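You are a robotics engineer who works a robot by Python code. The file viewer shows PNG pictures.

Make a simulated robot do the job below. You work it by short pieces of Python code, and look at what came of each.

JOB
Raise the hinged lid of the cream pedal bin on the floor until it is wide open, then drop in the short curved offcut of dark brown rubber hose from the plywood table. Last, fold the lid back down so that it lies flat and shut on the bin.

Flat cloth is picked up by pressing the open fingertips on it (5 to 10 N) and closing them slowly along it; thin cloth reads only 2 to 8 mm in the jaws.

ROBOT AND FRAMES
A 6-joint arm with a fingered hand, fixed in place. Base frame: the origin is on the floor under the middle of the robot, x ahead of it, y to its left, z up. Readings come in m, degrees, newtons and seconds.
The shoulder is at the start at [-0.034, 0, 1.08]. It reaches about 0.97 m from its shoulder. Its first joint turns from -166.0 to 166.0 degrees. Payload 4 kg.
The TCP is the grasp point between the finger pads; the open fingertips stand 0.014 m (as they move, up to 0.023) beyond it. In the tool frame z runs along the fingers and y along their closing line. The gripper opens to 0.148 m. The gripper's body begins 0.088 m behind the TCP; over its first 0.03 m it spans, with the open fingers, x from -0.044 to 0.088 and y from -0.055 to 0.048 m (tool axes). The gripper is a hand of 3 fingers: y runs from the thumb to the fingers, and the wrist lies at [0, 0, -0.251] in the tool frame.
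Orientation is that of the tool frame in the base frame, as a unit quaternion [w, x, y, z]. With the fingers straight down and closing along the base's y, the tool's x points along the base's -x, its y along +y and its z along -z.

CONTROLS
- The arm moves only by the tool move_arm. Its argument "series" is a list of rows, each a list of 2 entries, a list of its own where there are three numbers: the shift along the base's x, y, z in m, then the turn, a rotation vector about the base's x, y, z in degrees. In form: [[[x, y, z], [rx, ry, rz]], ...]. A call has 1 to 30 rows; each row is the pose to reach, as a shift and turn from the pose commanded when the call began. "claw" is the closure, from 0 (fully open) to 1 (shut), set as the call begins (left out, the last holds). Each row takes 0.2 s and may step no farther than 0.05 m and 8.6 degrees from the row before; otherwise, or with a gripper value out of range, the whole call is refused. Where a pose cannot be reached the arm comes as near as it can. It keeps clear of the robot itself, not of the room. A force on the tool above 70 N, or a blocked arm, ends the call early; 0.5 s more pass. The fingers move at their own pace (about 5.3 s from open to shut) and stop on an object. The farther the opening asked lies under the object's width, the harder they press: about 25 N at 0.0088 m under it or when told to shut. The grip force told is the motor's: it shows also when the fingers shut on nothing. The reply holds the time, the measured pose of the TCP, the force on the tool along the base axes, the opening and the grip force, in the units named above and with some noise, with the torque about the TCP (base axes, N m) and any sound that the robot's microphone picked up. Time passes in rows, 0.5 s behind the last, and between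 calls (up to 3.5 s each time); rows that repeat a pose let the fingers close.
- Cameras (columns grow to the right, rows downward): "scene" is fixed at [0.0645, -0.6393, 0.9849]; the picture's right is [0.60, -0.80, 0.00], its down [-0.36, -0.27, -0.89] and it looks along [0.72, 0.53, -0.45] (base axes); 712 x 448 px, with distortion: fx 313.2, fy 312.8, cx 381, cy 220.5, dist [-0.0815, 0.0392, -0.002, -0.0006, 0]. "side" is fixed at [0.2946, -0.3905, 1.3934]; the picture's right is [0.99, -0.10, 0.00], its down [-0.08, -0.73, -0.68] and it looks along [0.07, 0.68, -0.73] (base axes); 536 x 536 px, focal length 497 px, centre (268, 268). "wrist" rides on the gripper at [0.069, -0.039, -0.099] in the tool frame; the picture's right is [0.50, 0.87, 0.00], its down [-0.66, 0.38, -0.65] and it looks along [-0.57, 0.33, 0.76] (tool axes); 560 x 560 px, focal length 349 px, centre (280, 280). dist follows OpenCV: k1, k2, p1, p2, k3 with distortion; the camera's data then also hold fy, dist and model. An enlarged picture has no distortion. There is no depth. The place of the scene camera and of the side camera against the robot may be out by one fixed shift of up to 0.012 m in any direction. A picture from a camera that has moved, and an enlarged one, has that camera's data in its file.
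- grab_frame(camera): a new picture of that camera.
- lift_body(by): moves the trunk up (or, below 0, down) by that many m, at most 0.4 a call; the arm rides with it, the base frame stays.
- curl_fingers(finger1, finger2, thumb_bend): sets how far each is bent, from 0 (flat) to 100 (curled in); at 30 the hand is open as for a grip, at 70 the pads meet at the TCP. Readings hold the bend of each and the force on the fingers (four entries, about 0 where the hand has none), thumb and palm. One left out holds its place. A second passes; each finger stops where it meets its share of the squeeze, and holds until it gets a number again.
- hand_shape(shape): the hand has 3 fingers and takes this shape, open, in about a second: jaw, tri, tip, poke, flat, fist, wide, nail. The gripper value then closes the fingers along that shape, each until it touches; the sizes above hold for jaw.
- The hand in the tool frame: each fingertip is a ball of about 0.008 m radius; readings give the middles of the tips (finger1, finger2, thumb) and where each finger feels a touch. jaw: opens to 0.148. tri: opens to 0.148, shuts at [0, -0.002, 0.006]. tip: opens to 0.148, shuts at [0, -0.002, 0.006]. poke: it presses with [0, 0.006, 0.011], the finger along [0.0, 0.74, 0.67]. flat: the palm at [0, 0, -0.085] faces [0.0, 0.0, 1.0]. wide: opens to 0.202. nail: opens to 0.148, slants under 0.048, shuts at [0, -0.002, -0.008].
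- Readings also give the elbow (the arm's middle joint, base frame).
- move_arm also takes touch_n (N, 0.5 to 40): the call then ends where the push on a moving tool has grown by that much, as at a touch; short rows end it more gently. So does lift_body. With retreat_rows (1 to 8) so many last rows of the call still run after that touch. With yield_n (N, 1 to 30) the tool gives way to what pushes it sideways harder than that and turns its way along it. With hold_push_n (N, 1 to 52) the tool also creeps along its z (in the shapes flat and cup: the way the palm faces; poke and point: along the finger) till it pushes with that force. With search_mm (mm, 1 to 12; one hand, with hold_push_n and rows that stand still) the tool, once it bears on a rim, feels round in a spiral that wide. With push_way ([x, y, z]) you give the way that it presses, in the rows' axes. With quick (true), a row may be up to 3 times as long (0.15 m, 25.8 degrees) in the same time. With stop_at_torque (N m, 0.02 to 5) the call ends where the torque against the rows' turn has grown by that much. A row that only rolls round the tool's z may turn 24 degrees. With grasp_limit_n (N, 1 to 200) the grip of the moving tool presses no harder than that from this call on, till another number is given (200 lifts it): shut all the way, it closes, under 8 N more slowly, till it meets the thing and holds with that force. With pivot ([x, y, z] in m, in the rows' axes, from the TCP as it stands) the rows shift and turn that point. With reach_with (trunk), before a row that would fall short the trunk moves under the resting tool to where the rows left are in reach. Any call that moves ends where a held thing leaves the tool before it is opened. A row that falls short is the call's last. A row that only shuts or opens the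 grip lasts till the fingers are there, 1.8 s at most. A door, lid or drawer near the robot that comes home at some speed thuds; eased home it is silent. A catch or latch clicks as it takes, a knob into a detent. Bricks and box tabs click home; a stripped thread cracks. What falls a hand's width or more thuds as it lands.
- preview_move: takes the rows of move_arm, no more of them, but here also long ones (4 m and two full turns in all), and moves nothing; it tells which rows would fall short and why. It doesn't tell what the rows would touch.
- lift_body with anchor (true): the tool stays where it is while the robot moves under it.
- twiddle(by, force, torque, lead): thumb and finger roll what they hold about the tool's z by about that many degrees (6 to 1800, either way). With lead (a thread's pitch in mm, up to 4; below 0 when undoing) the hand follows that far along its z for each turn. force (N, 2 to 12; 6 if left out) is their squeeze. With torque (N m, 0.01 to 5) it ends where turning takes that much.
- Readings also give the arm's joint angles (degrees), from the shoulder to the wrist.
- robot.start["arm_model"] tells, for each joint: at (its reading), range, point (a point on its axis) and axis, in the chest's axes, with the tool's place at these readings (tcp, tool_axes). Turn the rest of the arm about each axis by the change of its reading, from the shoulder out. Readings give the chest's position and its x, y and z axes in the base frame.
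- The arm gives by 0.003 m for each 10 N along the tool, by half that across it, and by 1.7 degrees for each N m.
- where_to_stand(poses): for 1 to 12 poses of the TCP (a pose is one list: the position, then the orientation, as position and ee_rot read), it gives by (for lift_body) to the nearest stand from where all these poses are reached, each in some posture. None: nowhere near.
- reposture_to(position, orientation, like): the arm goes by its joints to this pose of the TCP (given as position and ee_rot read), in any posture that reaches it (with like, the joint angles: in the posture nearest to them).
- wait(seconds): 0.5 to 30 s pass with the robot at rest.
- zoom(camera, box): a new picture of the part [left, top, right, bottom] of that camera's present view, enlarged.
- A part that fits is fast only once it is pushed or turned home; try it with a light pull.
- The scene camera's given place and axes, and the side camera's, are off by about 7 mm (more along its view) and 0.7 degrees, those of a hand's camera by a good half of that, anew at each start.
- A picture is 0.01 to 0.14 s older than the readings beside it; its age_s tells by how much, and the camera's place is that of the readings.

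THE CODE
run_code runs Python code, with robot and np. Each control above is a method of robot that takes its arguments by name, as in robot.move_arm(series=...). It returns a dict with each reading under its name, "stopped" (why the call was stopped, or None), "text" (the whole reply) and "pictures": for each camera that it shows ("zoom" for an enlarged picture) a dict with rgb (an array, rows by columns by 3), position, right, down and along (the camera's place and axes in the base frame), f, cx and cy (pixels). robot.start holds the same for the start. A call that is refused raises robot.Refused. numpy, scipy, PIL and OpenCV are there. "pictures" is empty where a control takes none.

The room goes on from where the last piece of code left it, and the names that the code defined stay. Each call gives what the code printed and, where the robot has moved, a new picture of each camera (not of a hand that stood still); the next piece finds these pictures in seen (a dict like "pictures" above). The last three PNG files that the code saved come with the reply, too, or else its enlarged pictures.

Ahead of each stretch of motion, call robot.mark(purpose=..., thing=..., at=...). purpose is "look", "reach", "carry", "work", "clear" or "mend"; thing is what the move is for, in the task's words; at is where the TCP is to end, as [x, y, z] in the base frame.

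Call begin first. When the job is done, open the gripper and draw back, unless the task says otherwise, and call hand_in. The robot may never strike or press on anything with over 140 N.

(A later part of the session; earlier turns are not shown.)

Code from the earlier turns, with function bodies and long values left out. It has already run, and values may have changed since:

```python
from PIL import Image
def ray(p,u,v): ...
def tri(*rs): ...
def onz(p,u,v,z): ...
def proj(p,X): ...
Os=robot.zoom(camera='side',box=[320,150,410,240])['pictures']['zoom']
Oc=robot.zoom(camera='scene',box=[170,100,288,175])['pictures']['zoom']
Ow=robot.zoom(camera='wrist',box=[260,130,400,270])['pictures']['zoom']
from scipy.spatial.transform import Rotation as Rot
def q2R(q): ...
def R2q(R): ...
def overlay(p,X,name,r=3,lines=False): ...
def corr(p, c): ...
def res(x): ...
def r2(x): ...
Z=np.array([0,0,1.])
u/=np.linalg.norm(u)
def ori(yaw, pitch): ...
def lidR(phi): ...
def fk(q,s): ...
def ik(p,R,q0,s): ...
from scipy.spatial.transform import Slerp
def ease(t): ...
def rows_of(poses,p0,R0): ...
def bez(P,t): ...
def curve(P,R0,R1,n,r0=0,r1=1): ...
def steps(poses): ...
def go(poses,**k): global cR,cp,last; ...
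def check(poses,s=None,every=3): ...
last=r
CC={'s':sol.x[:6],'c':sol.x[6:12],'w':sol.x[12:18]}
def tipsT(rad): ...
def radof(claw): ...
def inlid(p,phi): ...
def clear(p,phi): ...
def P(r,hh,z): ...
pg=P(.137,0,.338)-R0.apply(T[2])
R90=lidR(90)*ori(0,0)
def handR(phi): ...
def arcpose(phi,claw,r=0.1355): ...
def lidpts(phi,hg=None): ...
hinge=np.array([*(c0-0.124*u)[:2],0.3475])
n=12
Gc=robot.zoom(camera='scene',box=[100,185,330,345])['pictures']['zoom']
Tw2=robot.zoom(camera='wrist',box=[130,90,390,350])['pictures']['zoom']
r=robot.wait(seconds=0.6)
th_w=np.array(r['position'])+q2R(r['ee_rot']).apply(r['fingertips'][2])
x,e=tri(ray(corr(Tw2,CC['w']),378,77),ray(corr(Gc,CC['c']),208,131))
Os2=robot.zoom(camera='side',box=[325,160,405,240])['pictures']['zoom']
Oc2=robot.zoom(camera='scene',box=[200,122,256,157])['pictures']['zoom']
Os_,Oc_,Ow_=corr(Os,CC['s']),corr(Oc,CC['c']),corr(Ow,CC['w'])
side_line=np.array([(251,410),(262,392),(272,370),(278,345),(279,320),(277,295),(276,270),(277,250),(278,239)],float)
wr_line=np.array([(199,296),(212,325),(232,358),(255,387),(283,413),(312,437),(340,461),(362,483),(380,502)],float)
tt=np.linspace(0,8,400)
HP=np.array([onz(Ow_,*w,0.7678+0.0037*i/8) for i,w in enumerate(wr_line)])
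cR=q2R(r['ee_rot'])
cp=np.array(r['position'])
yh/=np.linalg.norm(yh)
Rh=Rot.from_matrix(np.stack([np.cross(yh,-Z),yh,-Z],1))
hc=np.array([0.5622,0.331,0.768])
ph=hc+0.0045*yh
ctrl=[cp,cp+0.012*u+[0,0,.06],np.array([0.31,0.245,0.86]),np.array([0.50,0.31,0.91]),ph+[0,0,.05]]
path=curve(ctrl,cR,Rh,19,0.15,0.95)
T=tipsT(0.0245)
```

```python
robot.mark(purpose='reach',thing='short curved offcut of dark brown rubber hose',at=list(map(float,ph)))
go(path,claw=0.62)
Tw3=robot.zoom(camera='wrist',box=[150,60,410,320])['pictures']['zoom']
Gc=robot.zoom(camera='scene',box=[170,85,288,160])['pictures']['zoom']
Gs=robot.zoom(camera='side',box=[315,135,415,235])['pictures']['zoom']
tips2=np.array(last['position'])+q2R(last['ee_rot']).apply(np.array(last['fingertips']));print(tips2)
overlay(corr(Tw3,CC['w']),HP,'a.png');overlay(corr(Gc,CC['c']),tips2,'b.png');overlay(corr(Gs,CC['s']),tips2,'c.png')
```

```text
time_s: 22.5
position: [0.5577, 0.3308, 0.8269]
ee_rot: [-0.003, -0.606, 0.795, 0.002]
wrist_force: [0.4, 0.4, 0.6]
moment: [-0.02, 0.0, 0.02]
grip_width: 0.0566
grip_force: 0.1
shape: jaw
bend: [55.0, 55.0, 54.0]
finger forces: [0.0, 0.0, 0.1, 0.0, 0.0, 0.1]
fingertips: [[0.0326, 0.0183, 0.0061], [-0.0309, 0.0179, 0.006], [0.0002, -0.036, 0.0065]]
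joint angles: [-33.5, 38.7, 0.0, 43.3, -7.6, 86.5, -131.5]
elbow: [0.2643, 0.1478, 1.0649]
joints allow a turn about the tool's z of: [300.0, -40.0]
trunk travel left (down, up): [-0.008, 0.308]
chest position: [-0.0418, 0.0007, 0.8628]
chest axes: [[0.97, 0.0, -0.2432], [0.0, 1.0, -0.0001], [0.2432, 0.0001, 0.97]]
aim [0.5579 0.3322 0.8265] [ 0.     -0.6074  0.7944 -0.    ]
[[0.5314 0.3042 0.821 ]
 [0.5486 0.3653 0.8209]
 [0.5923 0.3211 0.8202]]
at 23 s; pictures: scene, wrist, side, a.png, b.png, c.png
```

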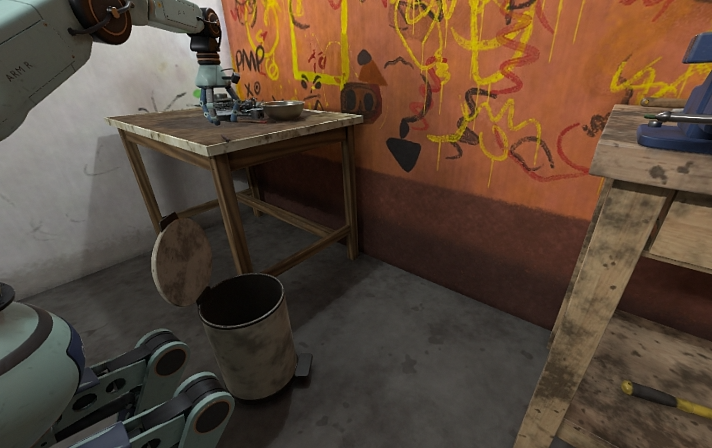

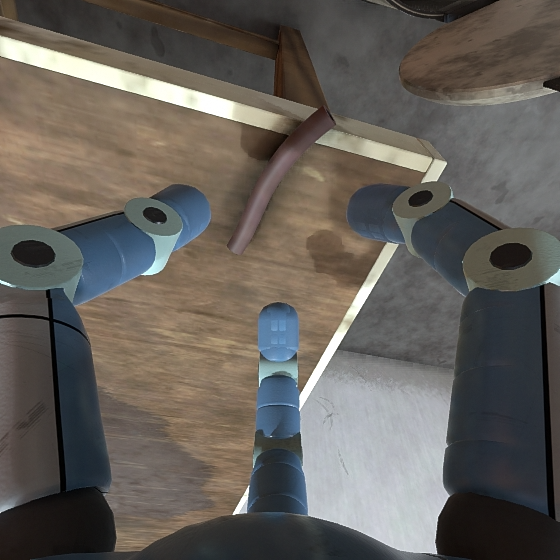

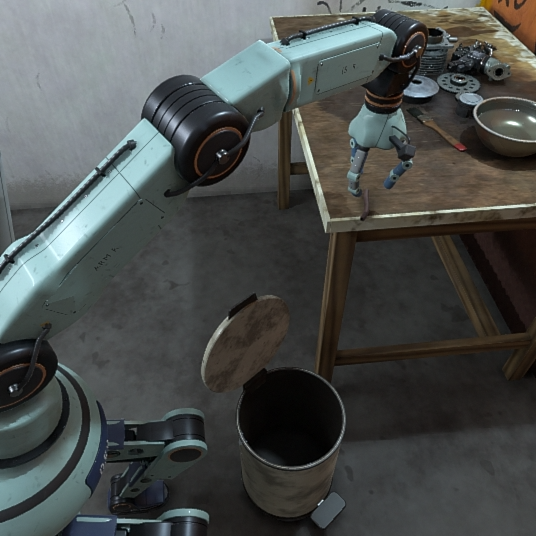

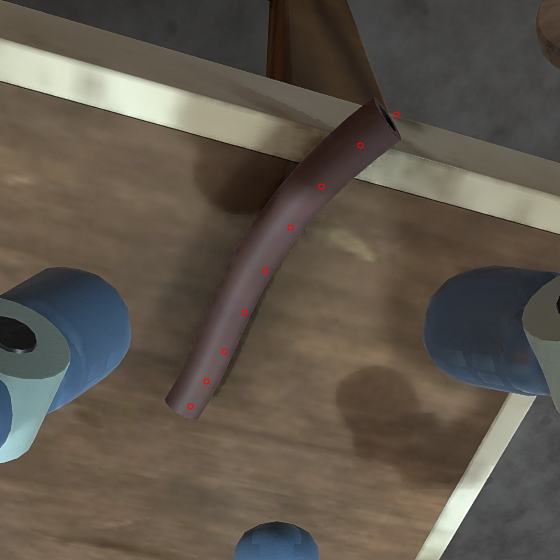

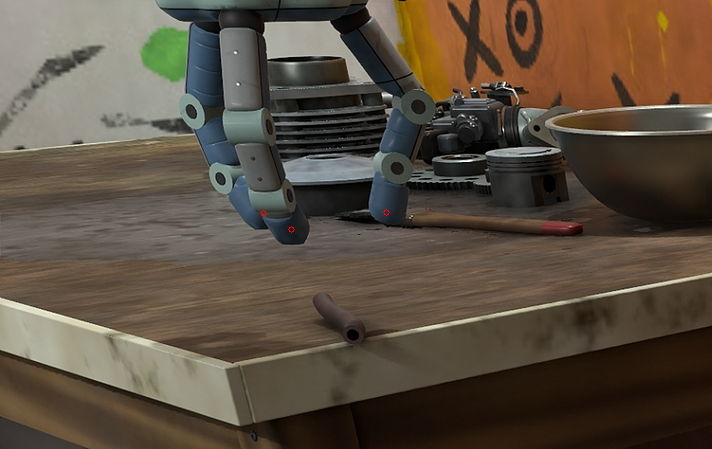

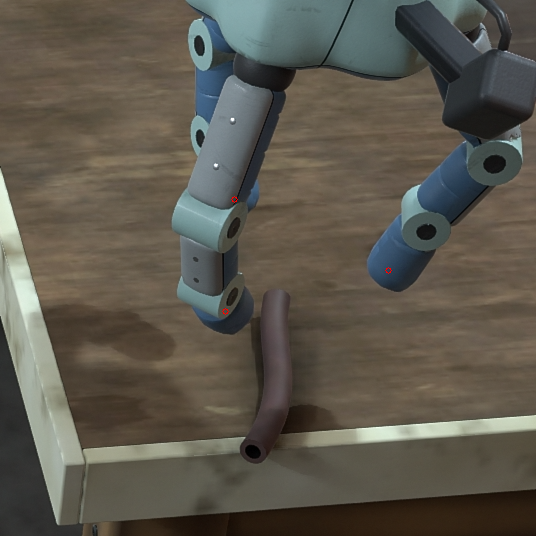

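```python
W3=corr(seen['wrist'],CC['w'])
xc,e=tri(ray(W3,427,171),ray(Os_,63,409),ray(Oc_,232,275),ray(Ow_,381,126));print('corner',xc,e)
xe,e=tri(ray(corr(Tw3,CC['w']),388,119),ray(Os_,251,410),ray(Oc_,352,246));print('end',xe,e)
hm=onz(corr(Tw3,CC['w']),250,268,0.7675);print('mid',hm)
ph=np.array([0.5630,0.3325,0])+0.0045*yh;ph[2]=0.761+0.015
if abs(xc[2]-0.761)<0.003 and np.linalg.norm(hm[:2]-[0.563,0.3325])<0.004:
    go(curve([cp,ph],cR,Rh,7))
    Tw3=robot.zoom(camera='wrist',box=[150,120,410,380])['pictures']['zoom']
    Gc=robot.zoom(camera='scene',box=[185,110,265,160])['pictures']['zoom']
```

```text
corner [0.4885 0.307  0.7607] [np.float64(0.00016299676937954965), np.float64(0.0003330266123192176), np.float64(0.00020458606978807596), np.float64(0.00028807483351063137)]
end [0.5457 0.2933 0.767 ] [np.float64(0.00025802855555417476), np.float64(7.372060771308707e-05), np.float64(0.0003056809311254025)]
mid [0.5653 0.3312 0.7675]
time_s: 24.4
position: [0.5593, 0.3316, 0.7781]
ee_rot: [-0.002, -0.606, 0.795, 0.002]
wrist_force: [-0.2, -0.1, -0.4]
moment: [-0.01, 0.0, -0.01]
grip_width: 0.0566
grip_force: 0.0
shape: jaw
bend: [55.0, 55.0, 54.0]
finger forces: [0.1, 0.1, 0.0, 0.0, 0.0, 0.1]
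fingertips: [[0.0326, 0.0183, 0.0061], [-0.0309, 0.0179, 0.006], [0.0002, -0.036, 0.0065]]
joint angles: [-32.9, 39.4, 0.0, 50.0, -7.6, 78.9, -131.1]
elbow: [0.2707, 0.1454, 1.06]
joints allow a turn about the tool's z of: [300.0, -40.0]
trunk travel left (down, up): [-0.008, 0.308]
chest position: [-0.0419, 0.0006, 0.8628]
chest axes: [[0.97, 0.0, -0.2431], [0.0, 1.0, 0.0], [0.2431, 0.0, 0.97]]
aim [0.5587 0.3337 0.776 ] [-0.     -0.6074  0.7944  0.    ]
at 24 s; pictures: scene, wrist, side, 067_zoom.png, 068_zoom.png
```

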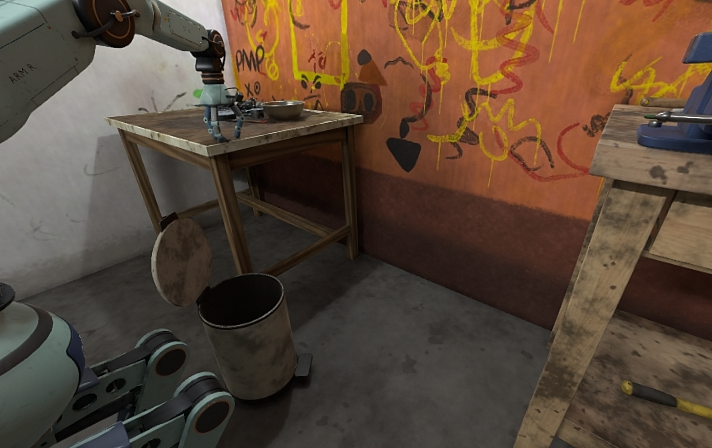

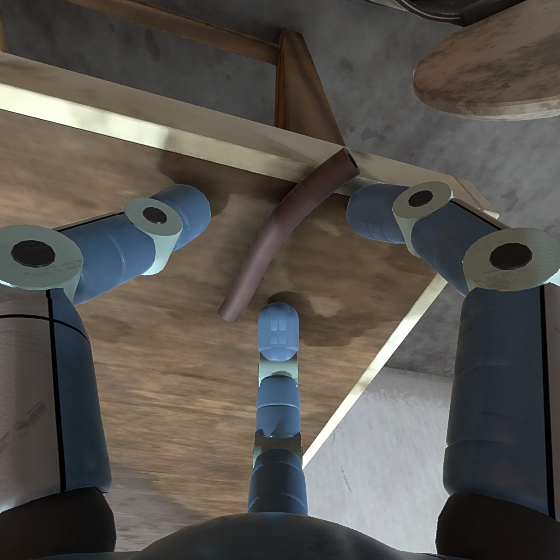

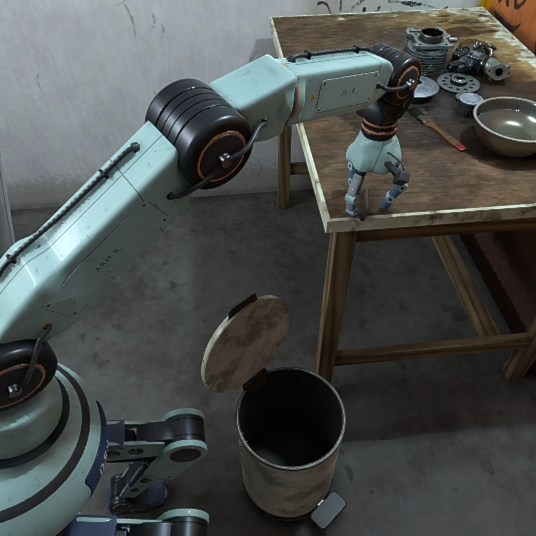

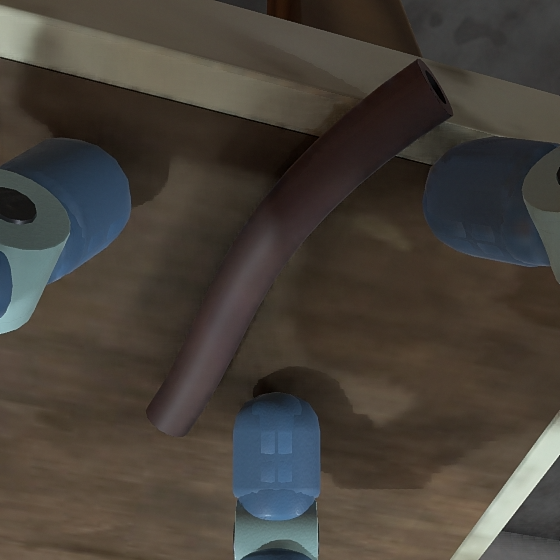

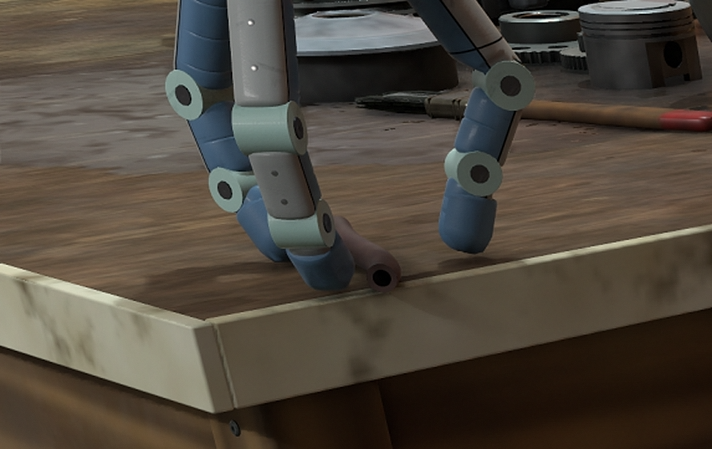

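```python
p=cp+[0,0,-0.002]
go([(p,cR)]*8,claw=1.0,grasp_limit_n=10)
Tw3=robot.zoom(camera='wrist',box=[150,120,410,380])['pictures']['zoom']
Gc=robot.zoom(camera='scene',box=[185,110,265,160])['pictures']['zoom']
```

```text
time_s: 26.5
position: [0.5563, 0.3333, 0.7763]
ee_rot: [-0.002, -0.606, 0.795, 0.002]
wrist_force: [0.4, 0.1, 1.5]
mean force: [0.05, 0.05, 0.76]
moment: [-0.02, 0.01, 0.02]
grip_width: 0.0088
grip_force: 0.0
shape: jaw
bend: [68.0, 69.0, 66.0]
finger forces: [1.2, 0.7, 0.0, 0.0, 1.1, 0.1]
fingertips: [[0.0091, 0.0059, 0.0051], [-0.0078, 0.0048, 0.0058], [0.0, -0.0173, 0.0061]]
touch: [[0.0085, -0.0014, 0.0093], [-0.0083, -0.0013, 0.0096], [0.0, -0.0115, 0.0091]]
joint angles: [-33.0, 39.2, 0.0, 50.8, -7.6, 78.4, -131.0]
elbow: [0.2687, 0.1435, 1.062]
joints allow a turn about the tool's z of: [300.0, -40.0]
trunk travel left (down, up): [-0.008, 0.308]
chest position: [-0.0419, 0.0006, 0.8628]
chest axes: [[0.97, 0.0, -0.2431], [0.0, 1.0, 0.0], [0.2431, 0.0, 0.97]]
aim [0.5587 0.3337 0.774 ] [-0.     -0.6074  0.7944  0.    ]
at 27 s; pictures: scene, wrist, side, 071_zoom.png, 072_zoom.png
```

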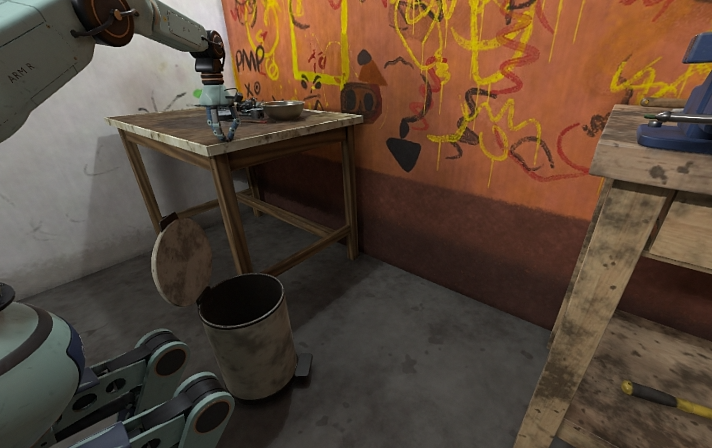

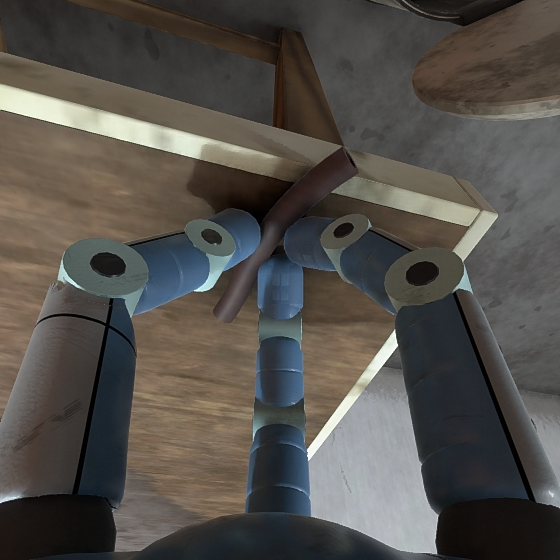

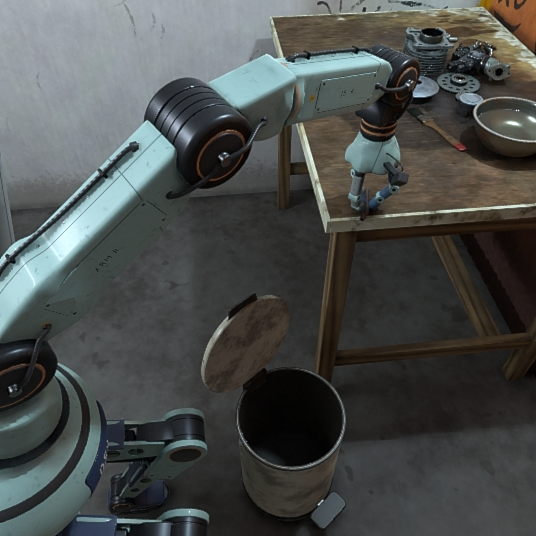

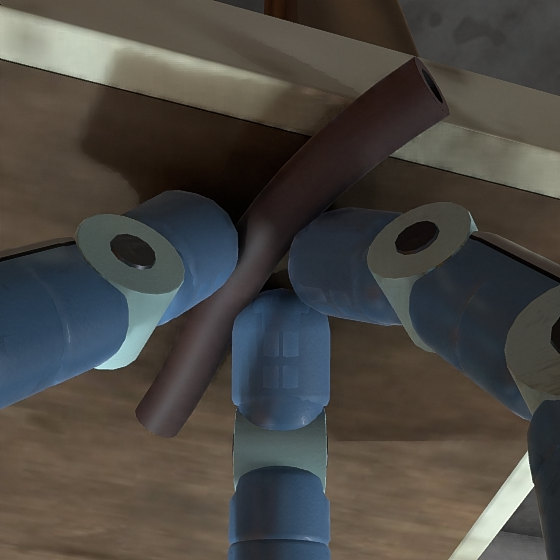

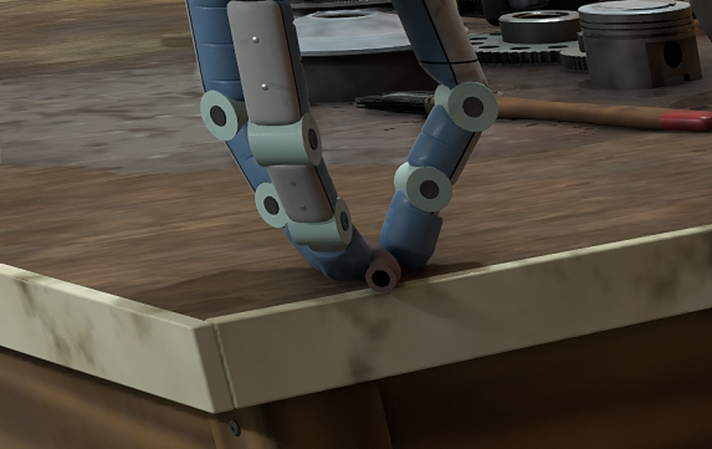

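```python
pdrop=P(0.015,0,0.335)
robot.mark(purpose='carry',thing='short curved offcut of dark brown rubber hose',at=list(map(float,pdrop)))
go([(cp+[0,0,dz],cR) for dz in (0,0.001,0.004,0.009,0.016,0.023,0.028)])
Tw3=robot.zoom(camera='wrist',box=[150,120,410,380])['pictures']['zoom']
Gc=robot.zoom(camera='scene',box=[185,105,265,155])['pictures']['zoom']
```

```text
time_s: 28.3
position: [0.5595, 0.3329, 0.8025]
ee_rot: [-0.002, -0.606, 0.795, 0.002]
wrist_force: [0.2, 0.3, -0.4]
moment: [0.02, -0.03, -0.02]
grip_width: 0.0074
grip_force: 4.6
shape: jaw
bend: [70.0, 71.0, 66.0]
finger forces: [0.1, 0.0, 0.0, 0.0, 3.0, 0.0]
fingertips: [[0.0062, 0.0041, 0.0066], [-0.006, 0.0044, 0.0053], [0.0006, -0.0126, 0.0034]]
touch: [-, -, [0.0003, -0.0098, 0.0105]]
joint angles: [-33.3, 39.0, 0.0, 46.7, -7.6, 82.7, -131.2]
elbow: [0.2671, 0.1479, 1.0605]
joints allow a turn about the tool's z of: [300.0, -40.0]
trunk travel left (down, up): [-0.008, 0.308]
chest position: [-0.0419, 0.0006, 0.8628]
chest axes: [[0.97, 0.0, -0.2432], [0.0, 1.0, 0.0], [0.2432, 0.0, 0.97]]
aim [0.5587 0.3337 0.802 ] [-0.     -0.6074  0.7944  0.    ]
at 28 s; pictures: scene, wrist, side, 075_zoom.png, 076_zoom.png
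```

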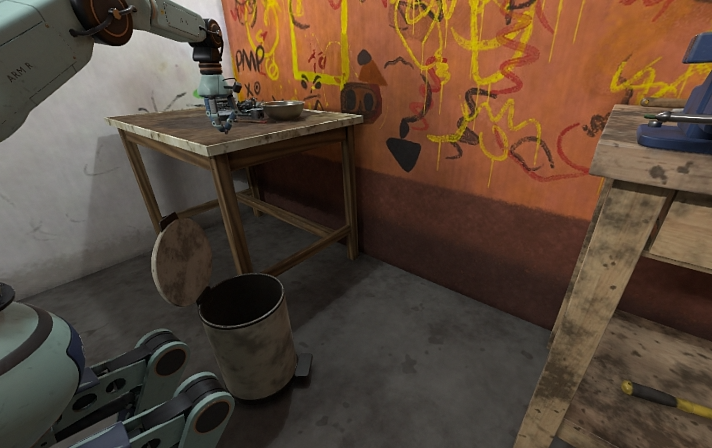

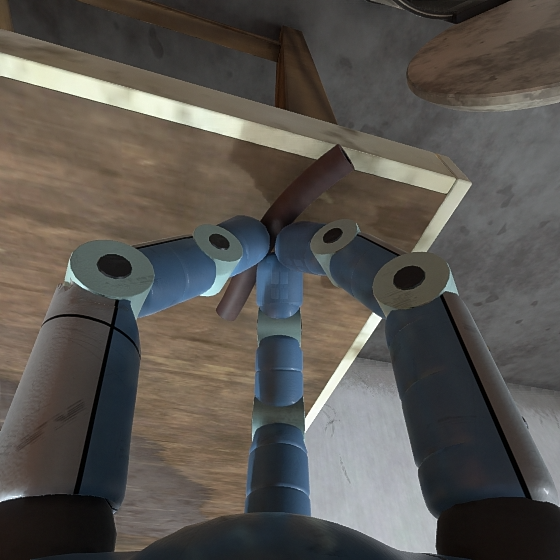

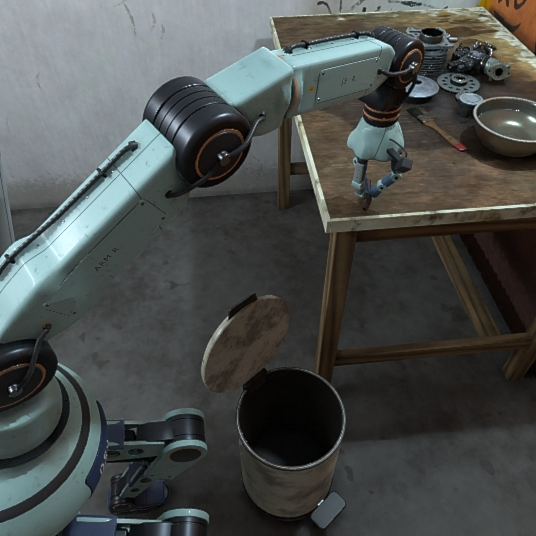

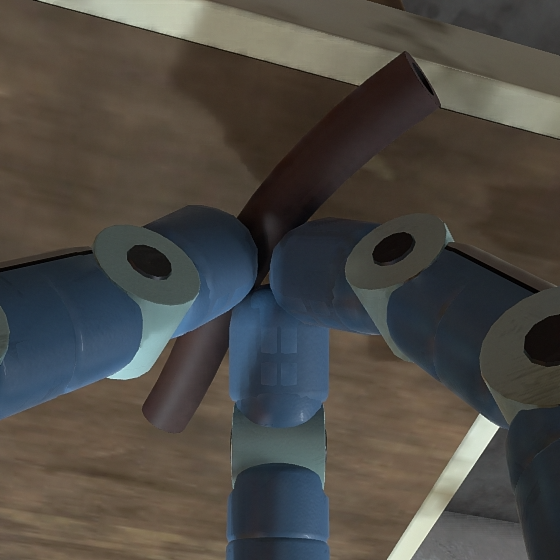

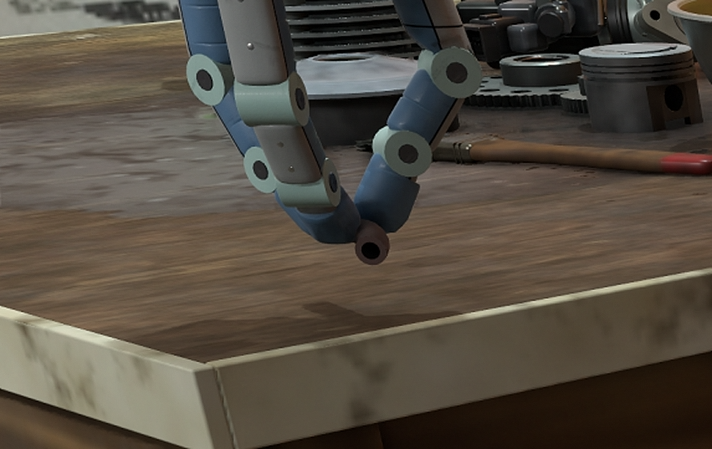

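```python
r=robot.wait(seconds=0.5);print(r['text'])
Tw4=robot.zoom(camera='wrist',box=[150,120,410,380])['pictures']['zoom']
Gc4=robot.zoom(camera='scene',box=[200,115,250,146])['pictures']['zoom']
Gs4=robot.zoom(camera='side',box=[335,160,405,230])['pictures']['zoom']
```

```text
time_s: 28.8
position: [0.5593, 0.333, 0.8025]
ee_rot: [-0.002, -0.606, 0.795, 0.002]
wrist_force: [-0.9, -0.1, -0.2]
mean force: [0.2, 0.09, 0.02]
moment: [0.02, 0.01, -0.01]
grip_width: 0.0074
grip_force: 5.5
shape: jaw
bend: [70.0, 71.0, 66.0]
finger forces: [0.0, 0.0, 0.0, 0.0, 3.0, 0.0]
fingertips: [[0.0062, 0.0041, 0.0066], [-0.006, 0.0044, 0.0053], [0.0006, -0.0126, 0.0034]]
touch: [-, -, [0.0004, -0.0091, 0.0096]]
joint angles: [-33.3, 39.0, 0.0, 46.7, -7.6, 82.7, -131.2]
elbow: [0.2671, 0.1479, 1.0605]
trunk travel left (down, up): [-0.008, 0.308]
chest position: [-0.0419, 0.0006, 0.8628]
chest axes: [[0.97, 0.0, -0.2431], [0.0, 1.0, 0.0], [0.2431, 0.0, 0.97]]
at 29 s; pictures: scene, wrist, side, 079_zoom.png, 080_zoom.png, 081_zoom.png
```

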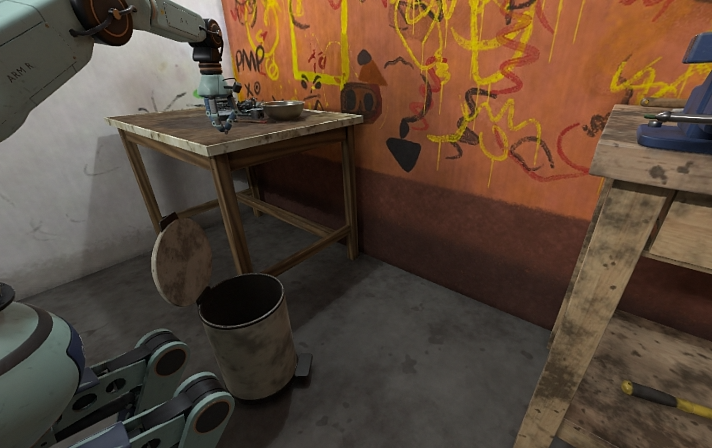

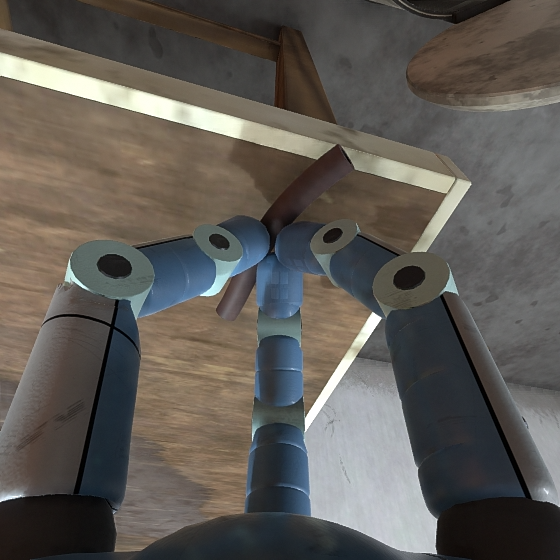

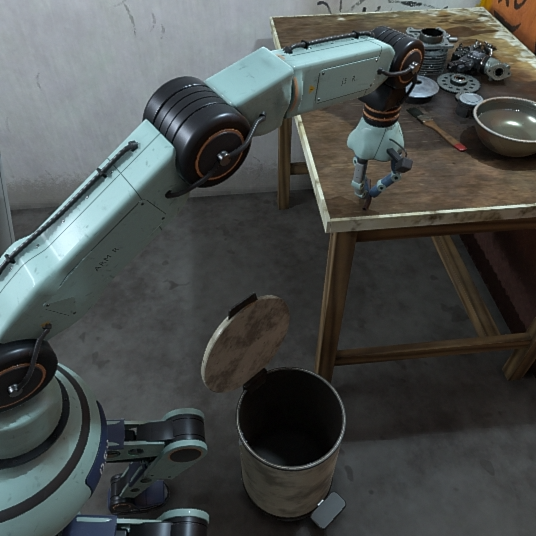

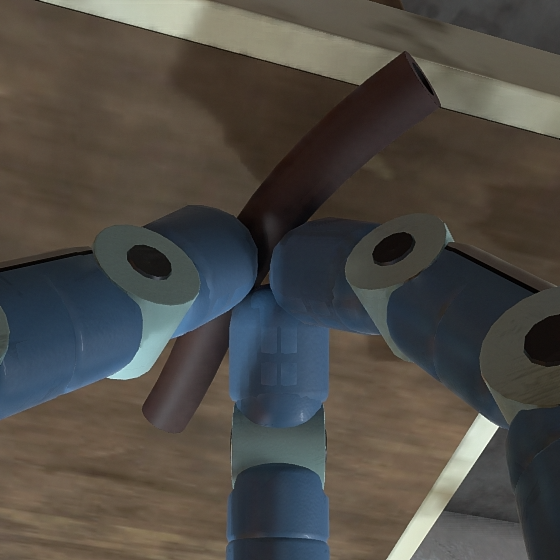

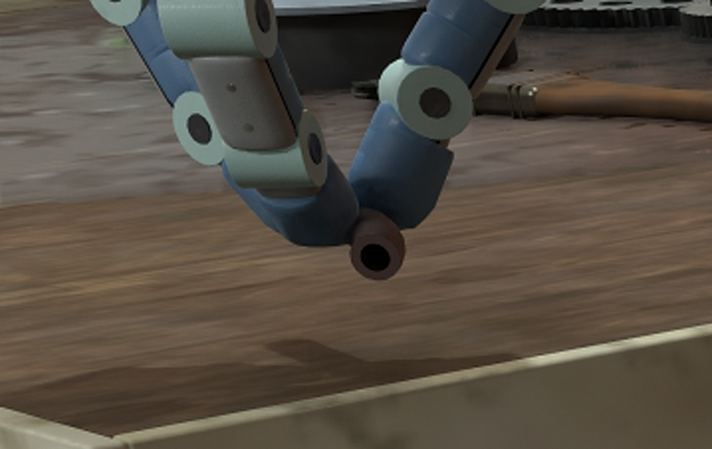

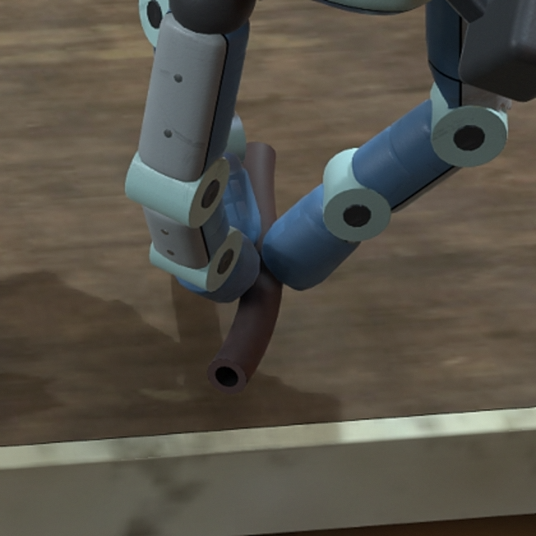

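```python
pdrop=P(0.008,0,0.32)
robot.mark(purpose='carry',thing='short curved offcut of dark brown rubber hose',at=list(map(float,pdrop)))
path=curve([cp,[0.50,0.22,0.84],[0.40,0.10,0.84],P(0.008,0,0.62),pdrop],cR,R90,24,0.1,0.9)
check(path,every=2)
if steps(path)[0]<0.049:
    go(path)
```

```text
0 [0.557 0.331 0.803] [ -33.   38.    0.   48.   -8.   82. -131.] 0.0
2 [0.548 0.314 0.808] [ -32.   34.    0.   55.   -8.   79. -132.] 0.0
4 [0.53  0.283 0.815] [ -31.   27.    0.   65.   -7.   75. -131.] 0.0
6 [0.505 0.243 0.818] [ -28.   20.    0.   77.   -7.   70. -129.] 0.0
8 [0.475 0.201 0.807] [ -25.   13.    0.   89.   -7.   65. -127.] 0.0
10 [0.448 0.165 0.776] [ -22.   10.    0.  101.   -6.   57. -124.] 0.0
12 [0.426 0.139 0.718] [ -19.   11.    0.  110.   -6.   46. -120.] 0.0
14 [0.413 0.125 0.637] [ -17.   17.    0.  116.   -7.   33. -114.] 0.0
16 [0.406 0.119 0.542] [ -16.   29.    0.  117.  -11.   20. -106.] 0.0
18 [0.405 0.118 0.448] [-15.  43.   0. 113. -19.  11. -95.] 0.0
20 [0.404 0.119 0.371] [-14.  54.   0. 106. -31.   7. -81.] 0.0
22 [0.404 0.119 0.326] [-14.  61.   0. 101. -40.   5. -73.] 0.0
23 [0.404 0.119 0.32 ] [-14.  62.   0. 101. -41.   5. -72.] 0.0
steps (np.float64(0.048518046092175436), np.float64(2.9979652629227314))
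time_s: 34.1
position: [0.4047, 0.1198, 0.3225]
ee_rot: [0.002, -0.311, 0.95, 0.002]
wrist_force: [0.1, 0.5, -0.3]
moment: [-0.01, 0.03, -0.01]
grip_width: 0.0072
grip_force: 5.0
shape: jaw
bend: [70.0, 71.0, 66.0]
finger forces: [0.1, 0.0, 0.0, 0.1, 2.9, 0.0]
fingertips: [[0.0062, 0.0041, 0.0066], [-0.006, 0.0044, 0.0053], [0.0006, -0.0126, 0.0034]]
touch: [-, -, [-0.0002, -0.0092, 0.0106]]
joint angles: [-14.0, 61.6, 0.0, 100.7, -39.0, 4.9, -73.8]
elbow: [0.3485, 0.0845, 0.9134]
joints allow a turn about the tool's z of: [250.0, -110.0]
trunk travel left (down, up): [-0.008, 0.308]
chest position: [-0.0419, 0.0006, 0.8628]
chest axes: [[0.97, 0.0, -0.2431], [0.0, 1.0, 0.0], [0.2431, 0.0, 0.97]]
aim [0.4043 0.119  0.32  ] [ 0.     -0.3115  0.9503 -0.    ]
at 34 s; pictures: scene, wrist, side
```

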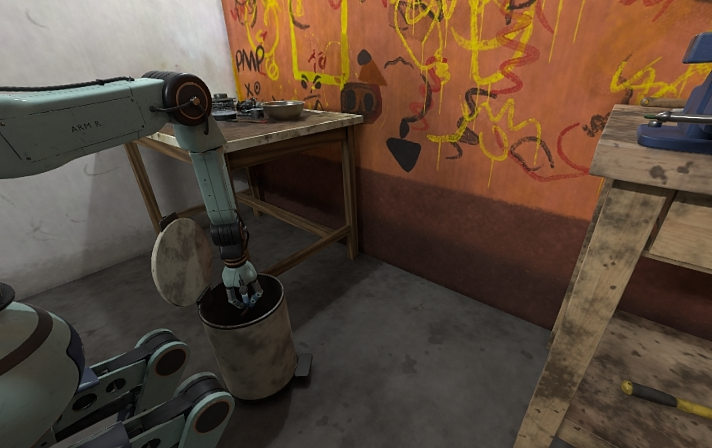

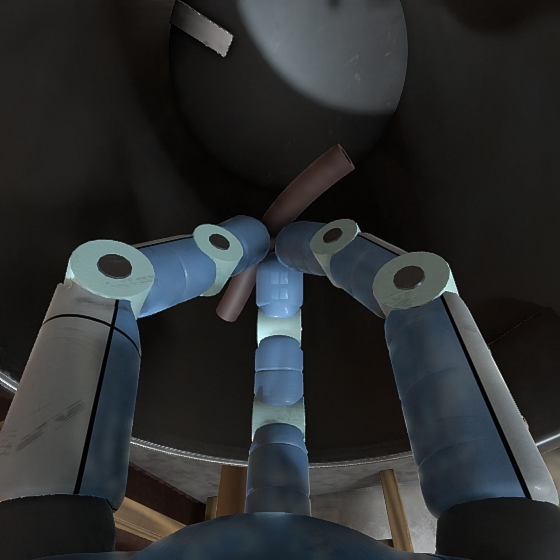

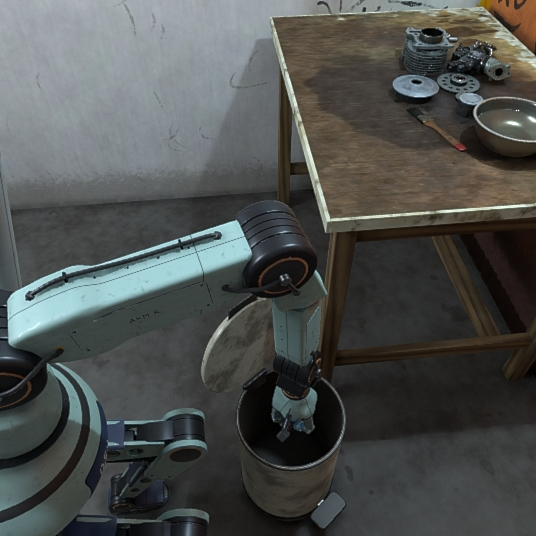

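```python
robot.mark(purpose='clear',thing='short curved offcut of dark brown rubber hose',at=list(map(float,pdrop)))
go([(cp,cR)],claw=0.70)
Tw5=robot.zoom(camera='wrist',box=[150,0,430,280])['pictures']['zoom']
Gc=robot.zoom(camera='scene',box=[100,185,330,345])['pictures']['zoom']
Image.fromarray(Tw5['rgb']).save('a.png');overlay(corr(Gc,CC['c']),lidpts(93.6),'c.png',2)
```

```text
time_s: 35.2
position: [0.4049, 0.1196, 0.3224]
ee_rot: [0.002, -0.311, 0.95, 0.003]
wrist_force: [-0.8, 0.2, -0.2]
mean force: [-0.32, -0.01, 0.02]
moment: [0.02, 0.02, 0.0]
grip_width: 0.0449
grip_force: 0.1
shape: jaw
bend: [58.0, 59.0, 58.0]
finger forces: [0.1, 0.1, 0.0, 0.1, 0.0, 0.0]
fingertips: [[0.0264, 0.0156, 0.0062], [-0.0248, 0.0145, 0.0052], [-0.0001, -0.0294, 0.0046]]
joint angles: [-14.0, 61.6, 0.0, 100.7, -39.1, 4.9, -73.7]
elbow: [0.3507, 0.0843, 0.9131]
joints allow a turn about the tool's z of: [250.0, -110.0]
trunk travel left (down, up): [-0.008, 0.308]
chest position: [-0.0419, 0.0006, 0.8628]
chest axes: [[0.97, 0.0, -0.2431], [0.0, 1.0, 0.0], [0.2431, 0.0, 0.97]]
heard: thud
aim [0.4043 0.119  0.32  ] [ 0.     -0.3115  0.9503 -0.    ]
at 35 s; pictures: scene, wrist, side, a.png, c.png
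```

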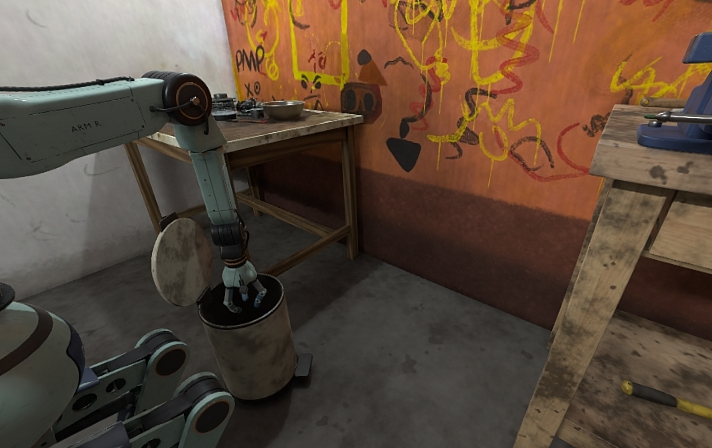

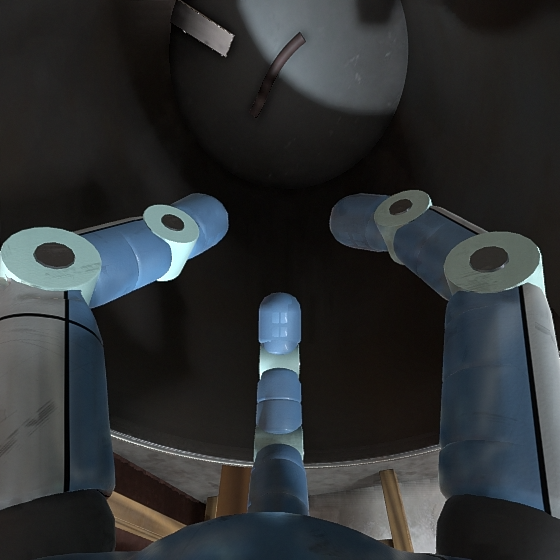

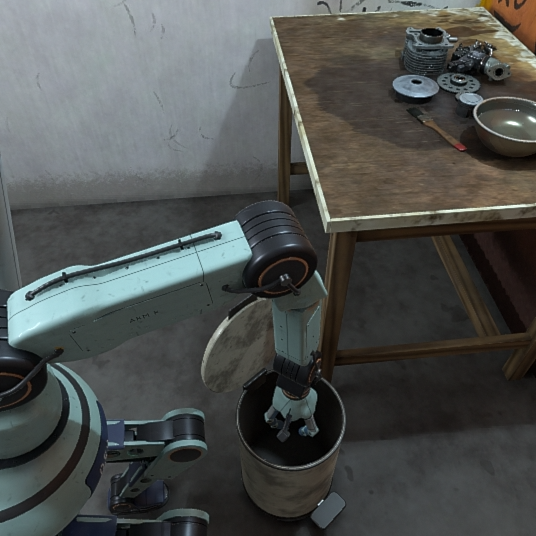

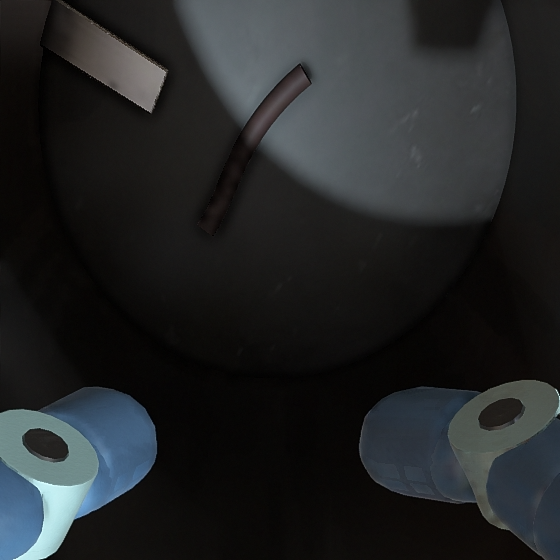

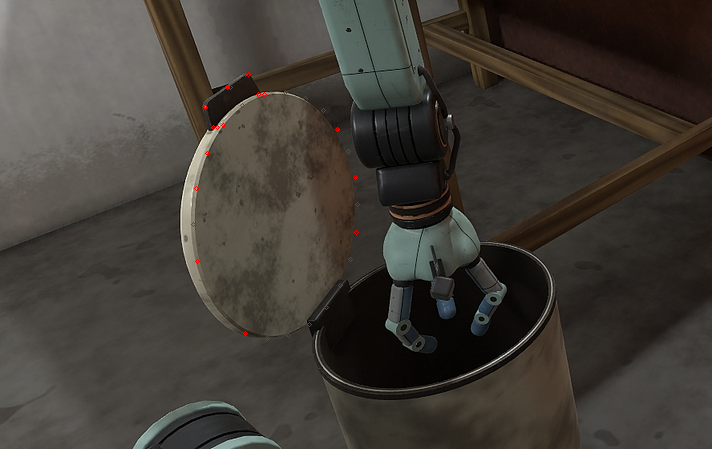

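```python
phi0=93.7
Rt=handR(91)
T=tipsT(radof(0.70))
pt=hinge+lidR(phi0).apply(P(.1355,-0.001,.332)-hinge)-Rt.apply(T[2])
e0=lidR(phi0).apply(u)
path=curve([cp,P(0.008,0,0.55),P(-0.03,0,0.72),pt+e0*0.09,pt+e0*0.05,pt],cR,Rt,19,0.2,0.8)
cl=[[clear(p+R.apply(t),phi0) for t in T] for p,R in path]
for (p,R),c in zip(path,cl): print(p,c)
check(path)
if steps(path)[0]<0.0495 and np.min(cl)>=9:
    robot.mark(purpose='reach',thing='tab of the hinged lid of the cream pedal bin',at=list(map(float,pt)))
    go(path)
    Gc=robot.zoom(camera='scene',box=[110,180,230,256])['pictures']['zoom']
```

```text
[0.4042 0.119  0.3292] [(112, 292), (112, 292), (155, 315)]
[0.404  0.1193 0.3549] [(109, 270), (109, 270), (154, 294)]
[0.4032 0.1205 0.3939] [(110, 236), (110, 236), (154, 263)]
[0.401  0.1235 0.442 ] [(110, 195), (110, 195), (154, 227)]
[0.3967 0.1293 0.4942] [(106, 153), (106, 153), (150, 190)]
[0.3897 0.1387 0.5457] [(97, 116), (97, 116), (142, 157)]
[0.3799 0.1519 0.5917] [(84, 89), (84, 89), (128, 133)]
[0.3677 0.1683 0.6287] [(70, 70), (70, 70), (112, 114)]
[0.3541 0.1865 0.6548] [(65, 56), (65, 56), (99, 96)]
[0.3406 0.2047 0.6697] [(66, 49), (65, 49), (90, 82)]
[0.3285 0.2209 0.6745] [(66, 45), (65, 45), (80, 68)]
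[0.319  0.2337 0.6715] [(63, 40), (62, 40), (69, 55)]
[0.3124 0.2425 0.6632] [(56, 34), (56, 34), (57, 42)]
[0.3086 0.2475 0.6522] [(47, 26), (47, 26), (44, 29)]
[0.307  0.2497 0.6405] [(38, 19), (37, 19), (32, 19)]
[0.3066 0.2502 0.6298] [(29, 14), (28, 14), (22, 13)]
[0.3068 0.25   0.6212] [(21, 13), (21, 13), (15, 12)]
[0.307  0.2498 0.6156] [(17, 13), (17, 13), (12, 12)]
[0.307  0.2497 0.6136] [(16, 13), (15, 13), (11, 12)]
0 [0.404 0.119 0.329] [-14.  60.   0. 102. -39.   5. -73.] 0.0
3 [0.401 0.123 0.442] [-16.  44.   0. 113. -21.  10. -90.] 0.0
6 [0.38  0.152 0.592] [-22.  22.   0. 121. -13.  25. -94.] 0.0
9 [0.341 0.205 0.67 ] [-32.  11.   0. 123. -14.  35. -84.] 0.0
12 [0.312 0.243 0.663] [-39.  13.   0. 123. -17.  34. -74.] 0.0
15 [0.307 0.25  0.63 ] [-40.  17.   0. 124. -20.  30. -70.] 0.0
18 [0.307 0.25  0.614] [-39.  19.   0. 124. -21.  27. -69.] 0.0
steps (np.float64(0.05275633526189987), np.float64(0.09186902312722398))
at 35 s; pictures: none, as the robot has not moved
```

```python
path=curve([cp,P(0.008,0,0.55),P(-0.03,0,0.72),pt+e0*0.09,pt+e0*0.05,pt-e0*0.001],cR,Rt,21,0.2,0.8)
print(steps(path))
robot.mark(purpose='reach',thing='tab of the hinged lid of the cream pedal bin',at=list(map(float,pt)))
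go(path)
Gc=robot.zoom(camera='scene',box=[110,180,230,256])['pictures']['zoom']
print([inlid(np.array(last['position'])+q2R(last['ee_rot']).apply(t),phi0) for t in last['fingertips']])
```

```text
(np.float64(0.04825635179509443), np.float64(0.0831583662271494))
time_s: 39.7
position: [0.3077, 0.2517, 0.6125]
ee_rot: [0.001, -0.311, 0.95, -0.003]
wrist_force: [0.7, 0.3, -0.7]
moment: [-0.01, 0.01, -0.01]
grip_width: 0.0455
grip_force: 0.1
shape: jaw
bend: [58.0, 58.0, 58.0]
finger forces: [0.0, 0.0, 0.0, 0.0, 0.0, 0.0]
fingertips: [[0.0264, 0.0156, 0.0062], [-0.0248, 0.0145, 0.0052], [-0.0001, -0.0294, 0.0046]]
joint angles: [-39.2, 19.6, 0.0, 124.0, -20.9, 26.9, -69.1]
elbow: [0.1905, 0.1021, 1.1543]
joints allow a turn about the tool's z of: [240.0, -100.0]
trunk travel left (down, up): [-0.008, 0.308]
chest position: [-0.0419, 0.0006, 0.8628]
chest axes: [[0.97, 0.0, -0.2432], [0.0, 1.0, -0.0001], [0.2432, 0.0001, 0.97]]
aim [0.3071 0.2496 0.6126] [ 0.0019 -0.3115  0.9502 -0.0058]
[array([ 0.1372, -0.0257,  0.3784]), array([0.1382, 0.0255, 0.3772]), array([0.1362, 0.0008, 0.3334])]
at 40 s; pictures: scene, wrist, side, 090_zoom.png
```

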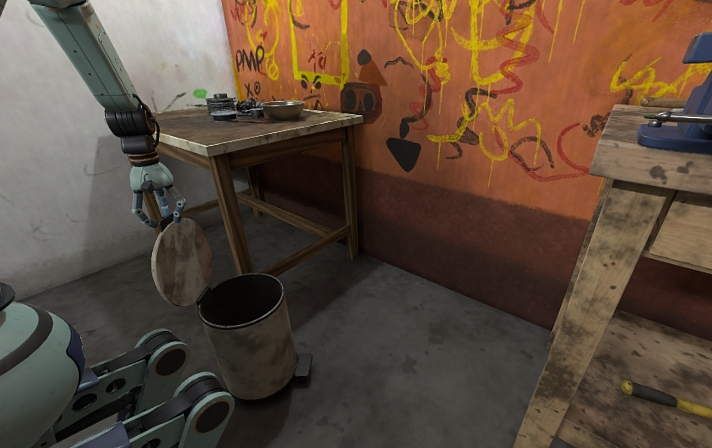

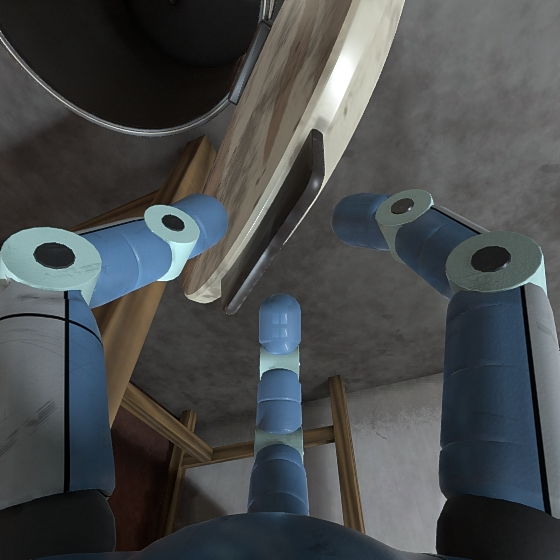

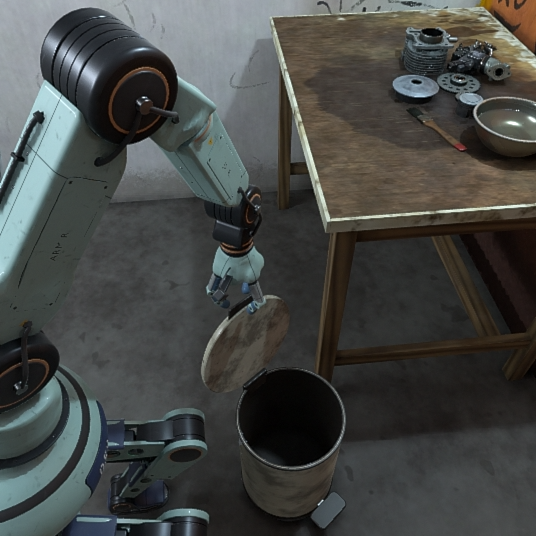

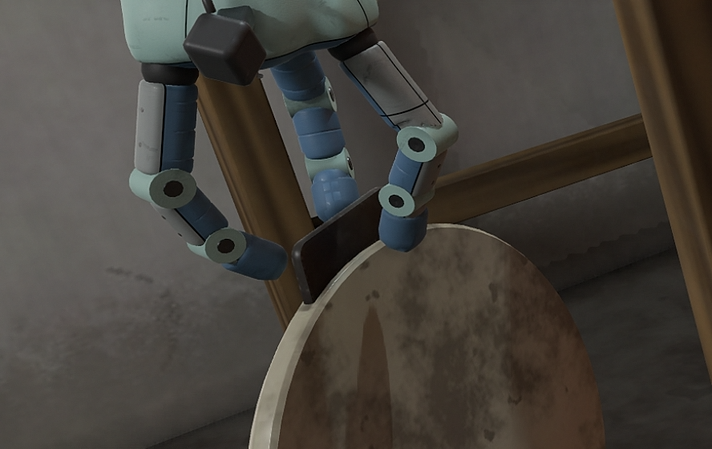

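```python
robot.mark(purpose='work',thing='hinged lid of the cream pedal bin',at=list(map(float,pg)))
n=18
d0=cp-arcpose(91.1,0.70,0.135)[0];print(d0)
path=[]
for t in np.arange(1,n+1)/n:
    p,R=arcpose(91.1-(91.1-22)*ease(t),0.70+0.075*ease(min(1,2*t)),0.135+0.001*t);path.append((p+d0*max(0,1-2*t),R))
print(steps(path))
go(path,claw=0.78)
Gc=robot.zoom(camera='scene',box=[170,215,370,345])['pictures']['zoom']
print([inlid(np.array(last['position'])+q2R(last['ee_rot']).apply(t),22) for t in last['fingertips']])
```

```text
[-0.0006 -0.0008 -0.    ]
(np.float64(0.026525118735659013), np.float64(4.758888702488681))
time_s: 43.6
position: [0.4685, 0.0402, 0.4625]
ee_rot: [-0.078, -0.065, 0.905, 0.412]
wrist_force: [-0.3, -0.1, 0.1]
moment: [0.02, 0.01, 0.05]
grip_width: 0.0331
grip_force: 0.0
shape: jaw
bend: [62.0, 61.0, 61.0]
finger forces: [0.0, 0.0, 0.1, 0.1, 0.9, 0.0]
fingertips: [[0.0204, 0.0117, 0.0059], [-0.0199, 0.0121, 0.0062], [-0.0001, -0.0248, 0.006]]
touch: [-, -, [0.0016, -0.0176, 0.0037]]
joint angles: [14.2, 60.1, 0.0, 81.4, 50.2, 66.4, -151.5]
elbow: [0.3479, -0.0838, 0.9237]
joints allow a turn about the tool's z of: [320.0, -20.0]
trunk travel left (down, up): [-0.008, 0.308]
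chest position: [-0.0418, 0.0005, 0.8628]
chest axes: [[0.97, 0.0, -0.2432], [0.0, 1.0, 0.0001], [0.2432, -0.0001, 0.97]]
aim [0.4695 0.0408 0.4639] [-0.0774 -0.066   0.9057  0.4116]
[array([ 0.1201, -0.0075,  0.3803]), array([0.1345, 0.0289, 0.3707]), array([ 0.136 , -0.0016,  0.342 ])]
at 44 s; pictures: scene, wrist, side, 093_zoom.png
```

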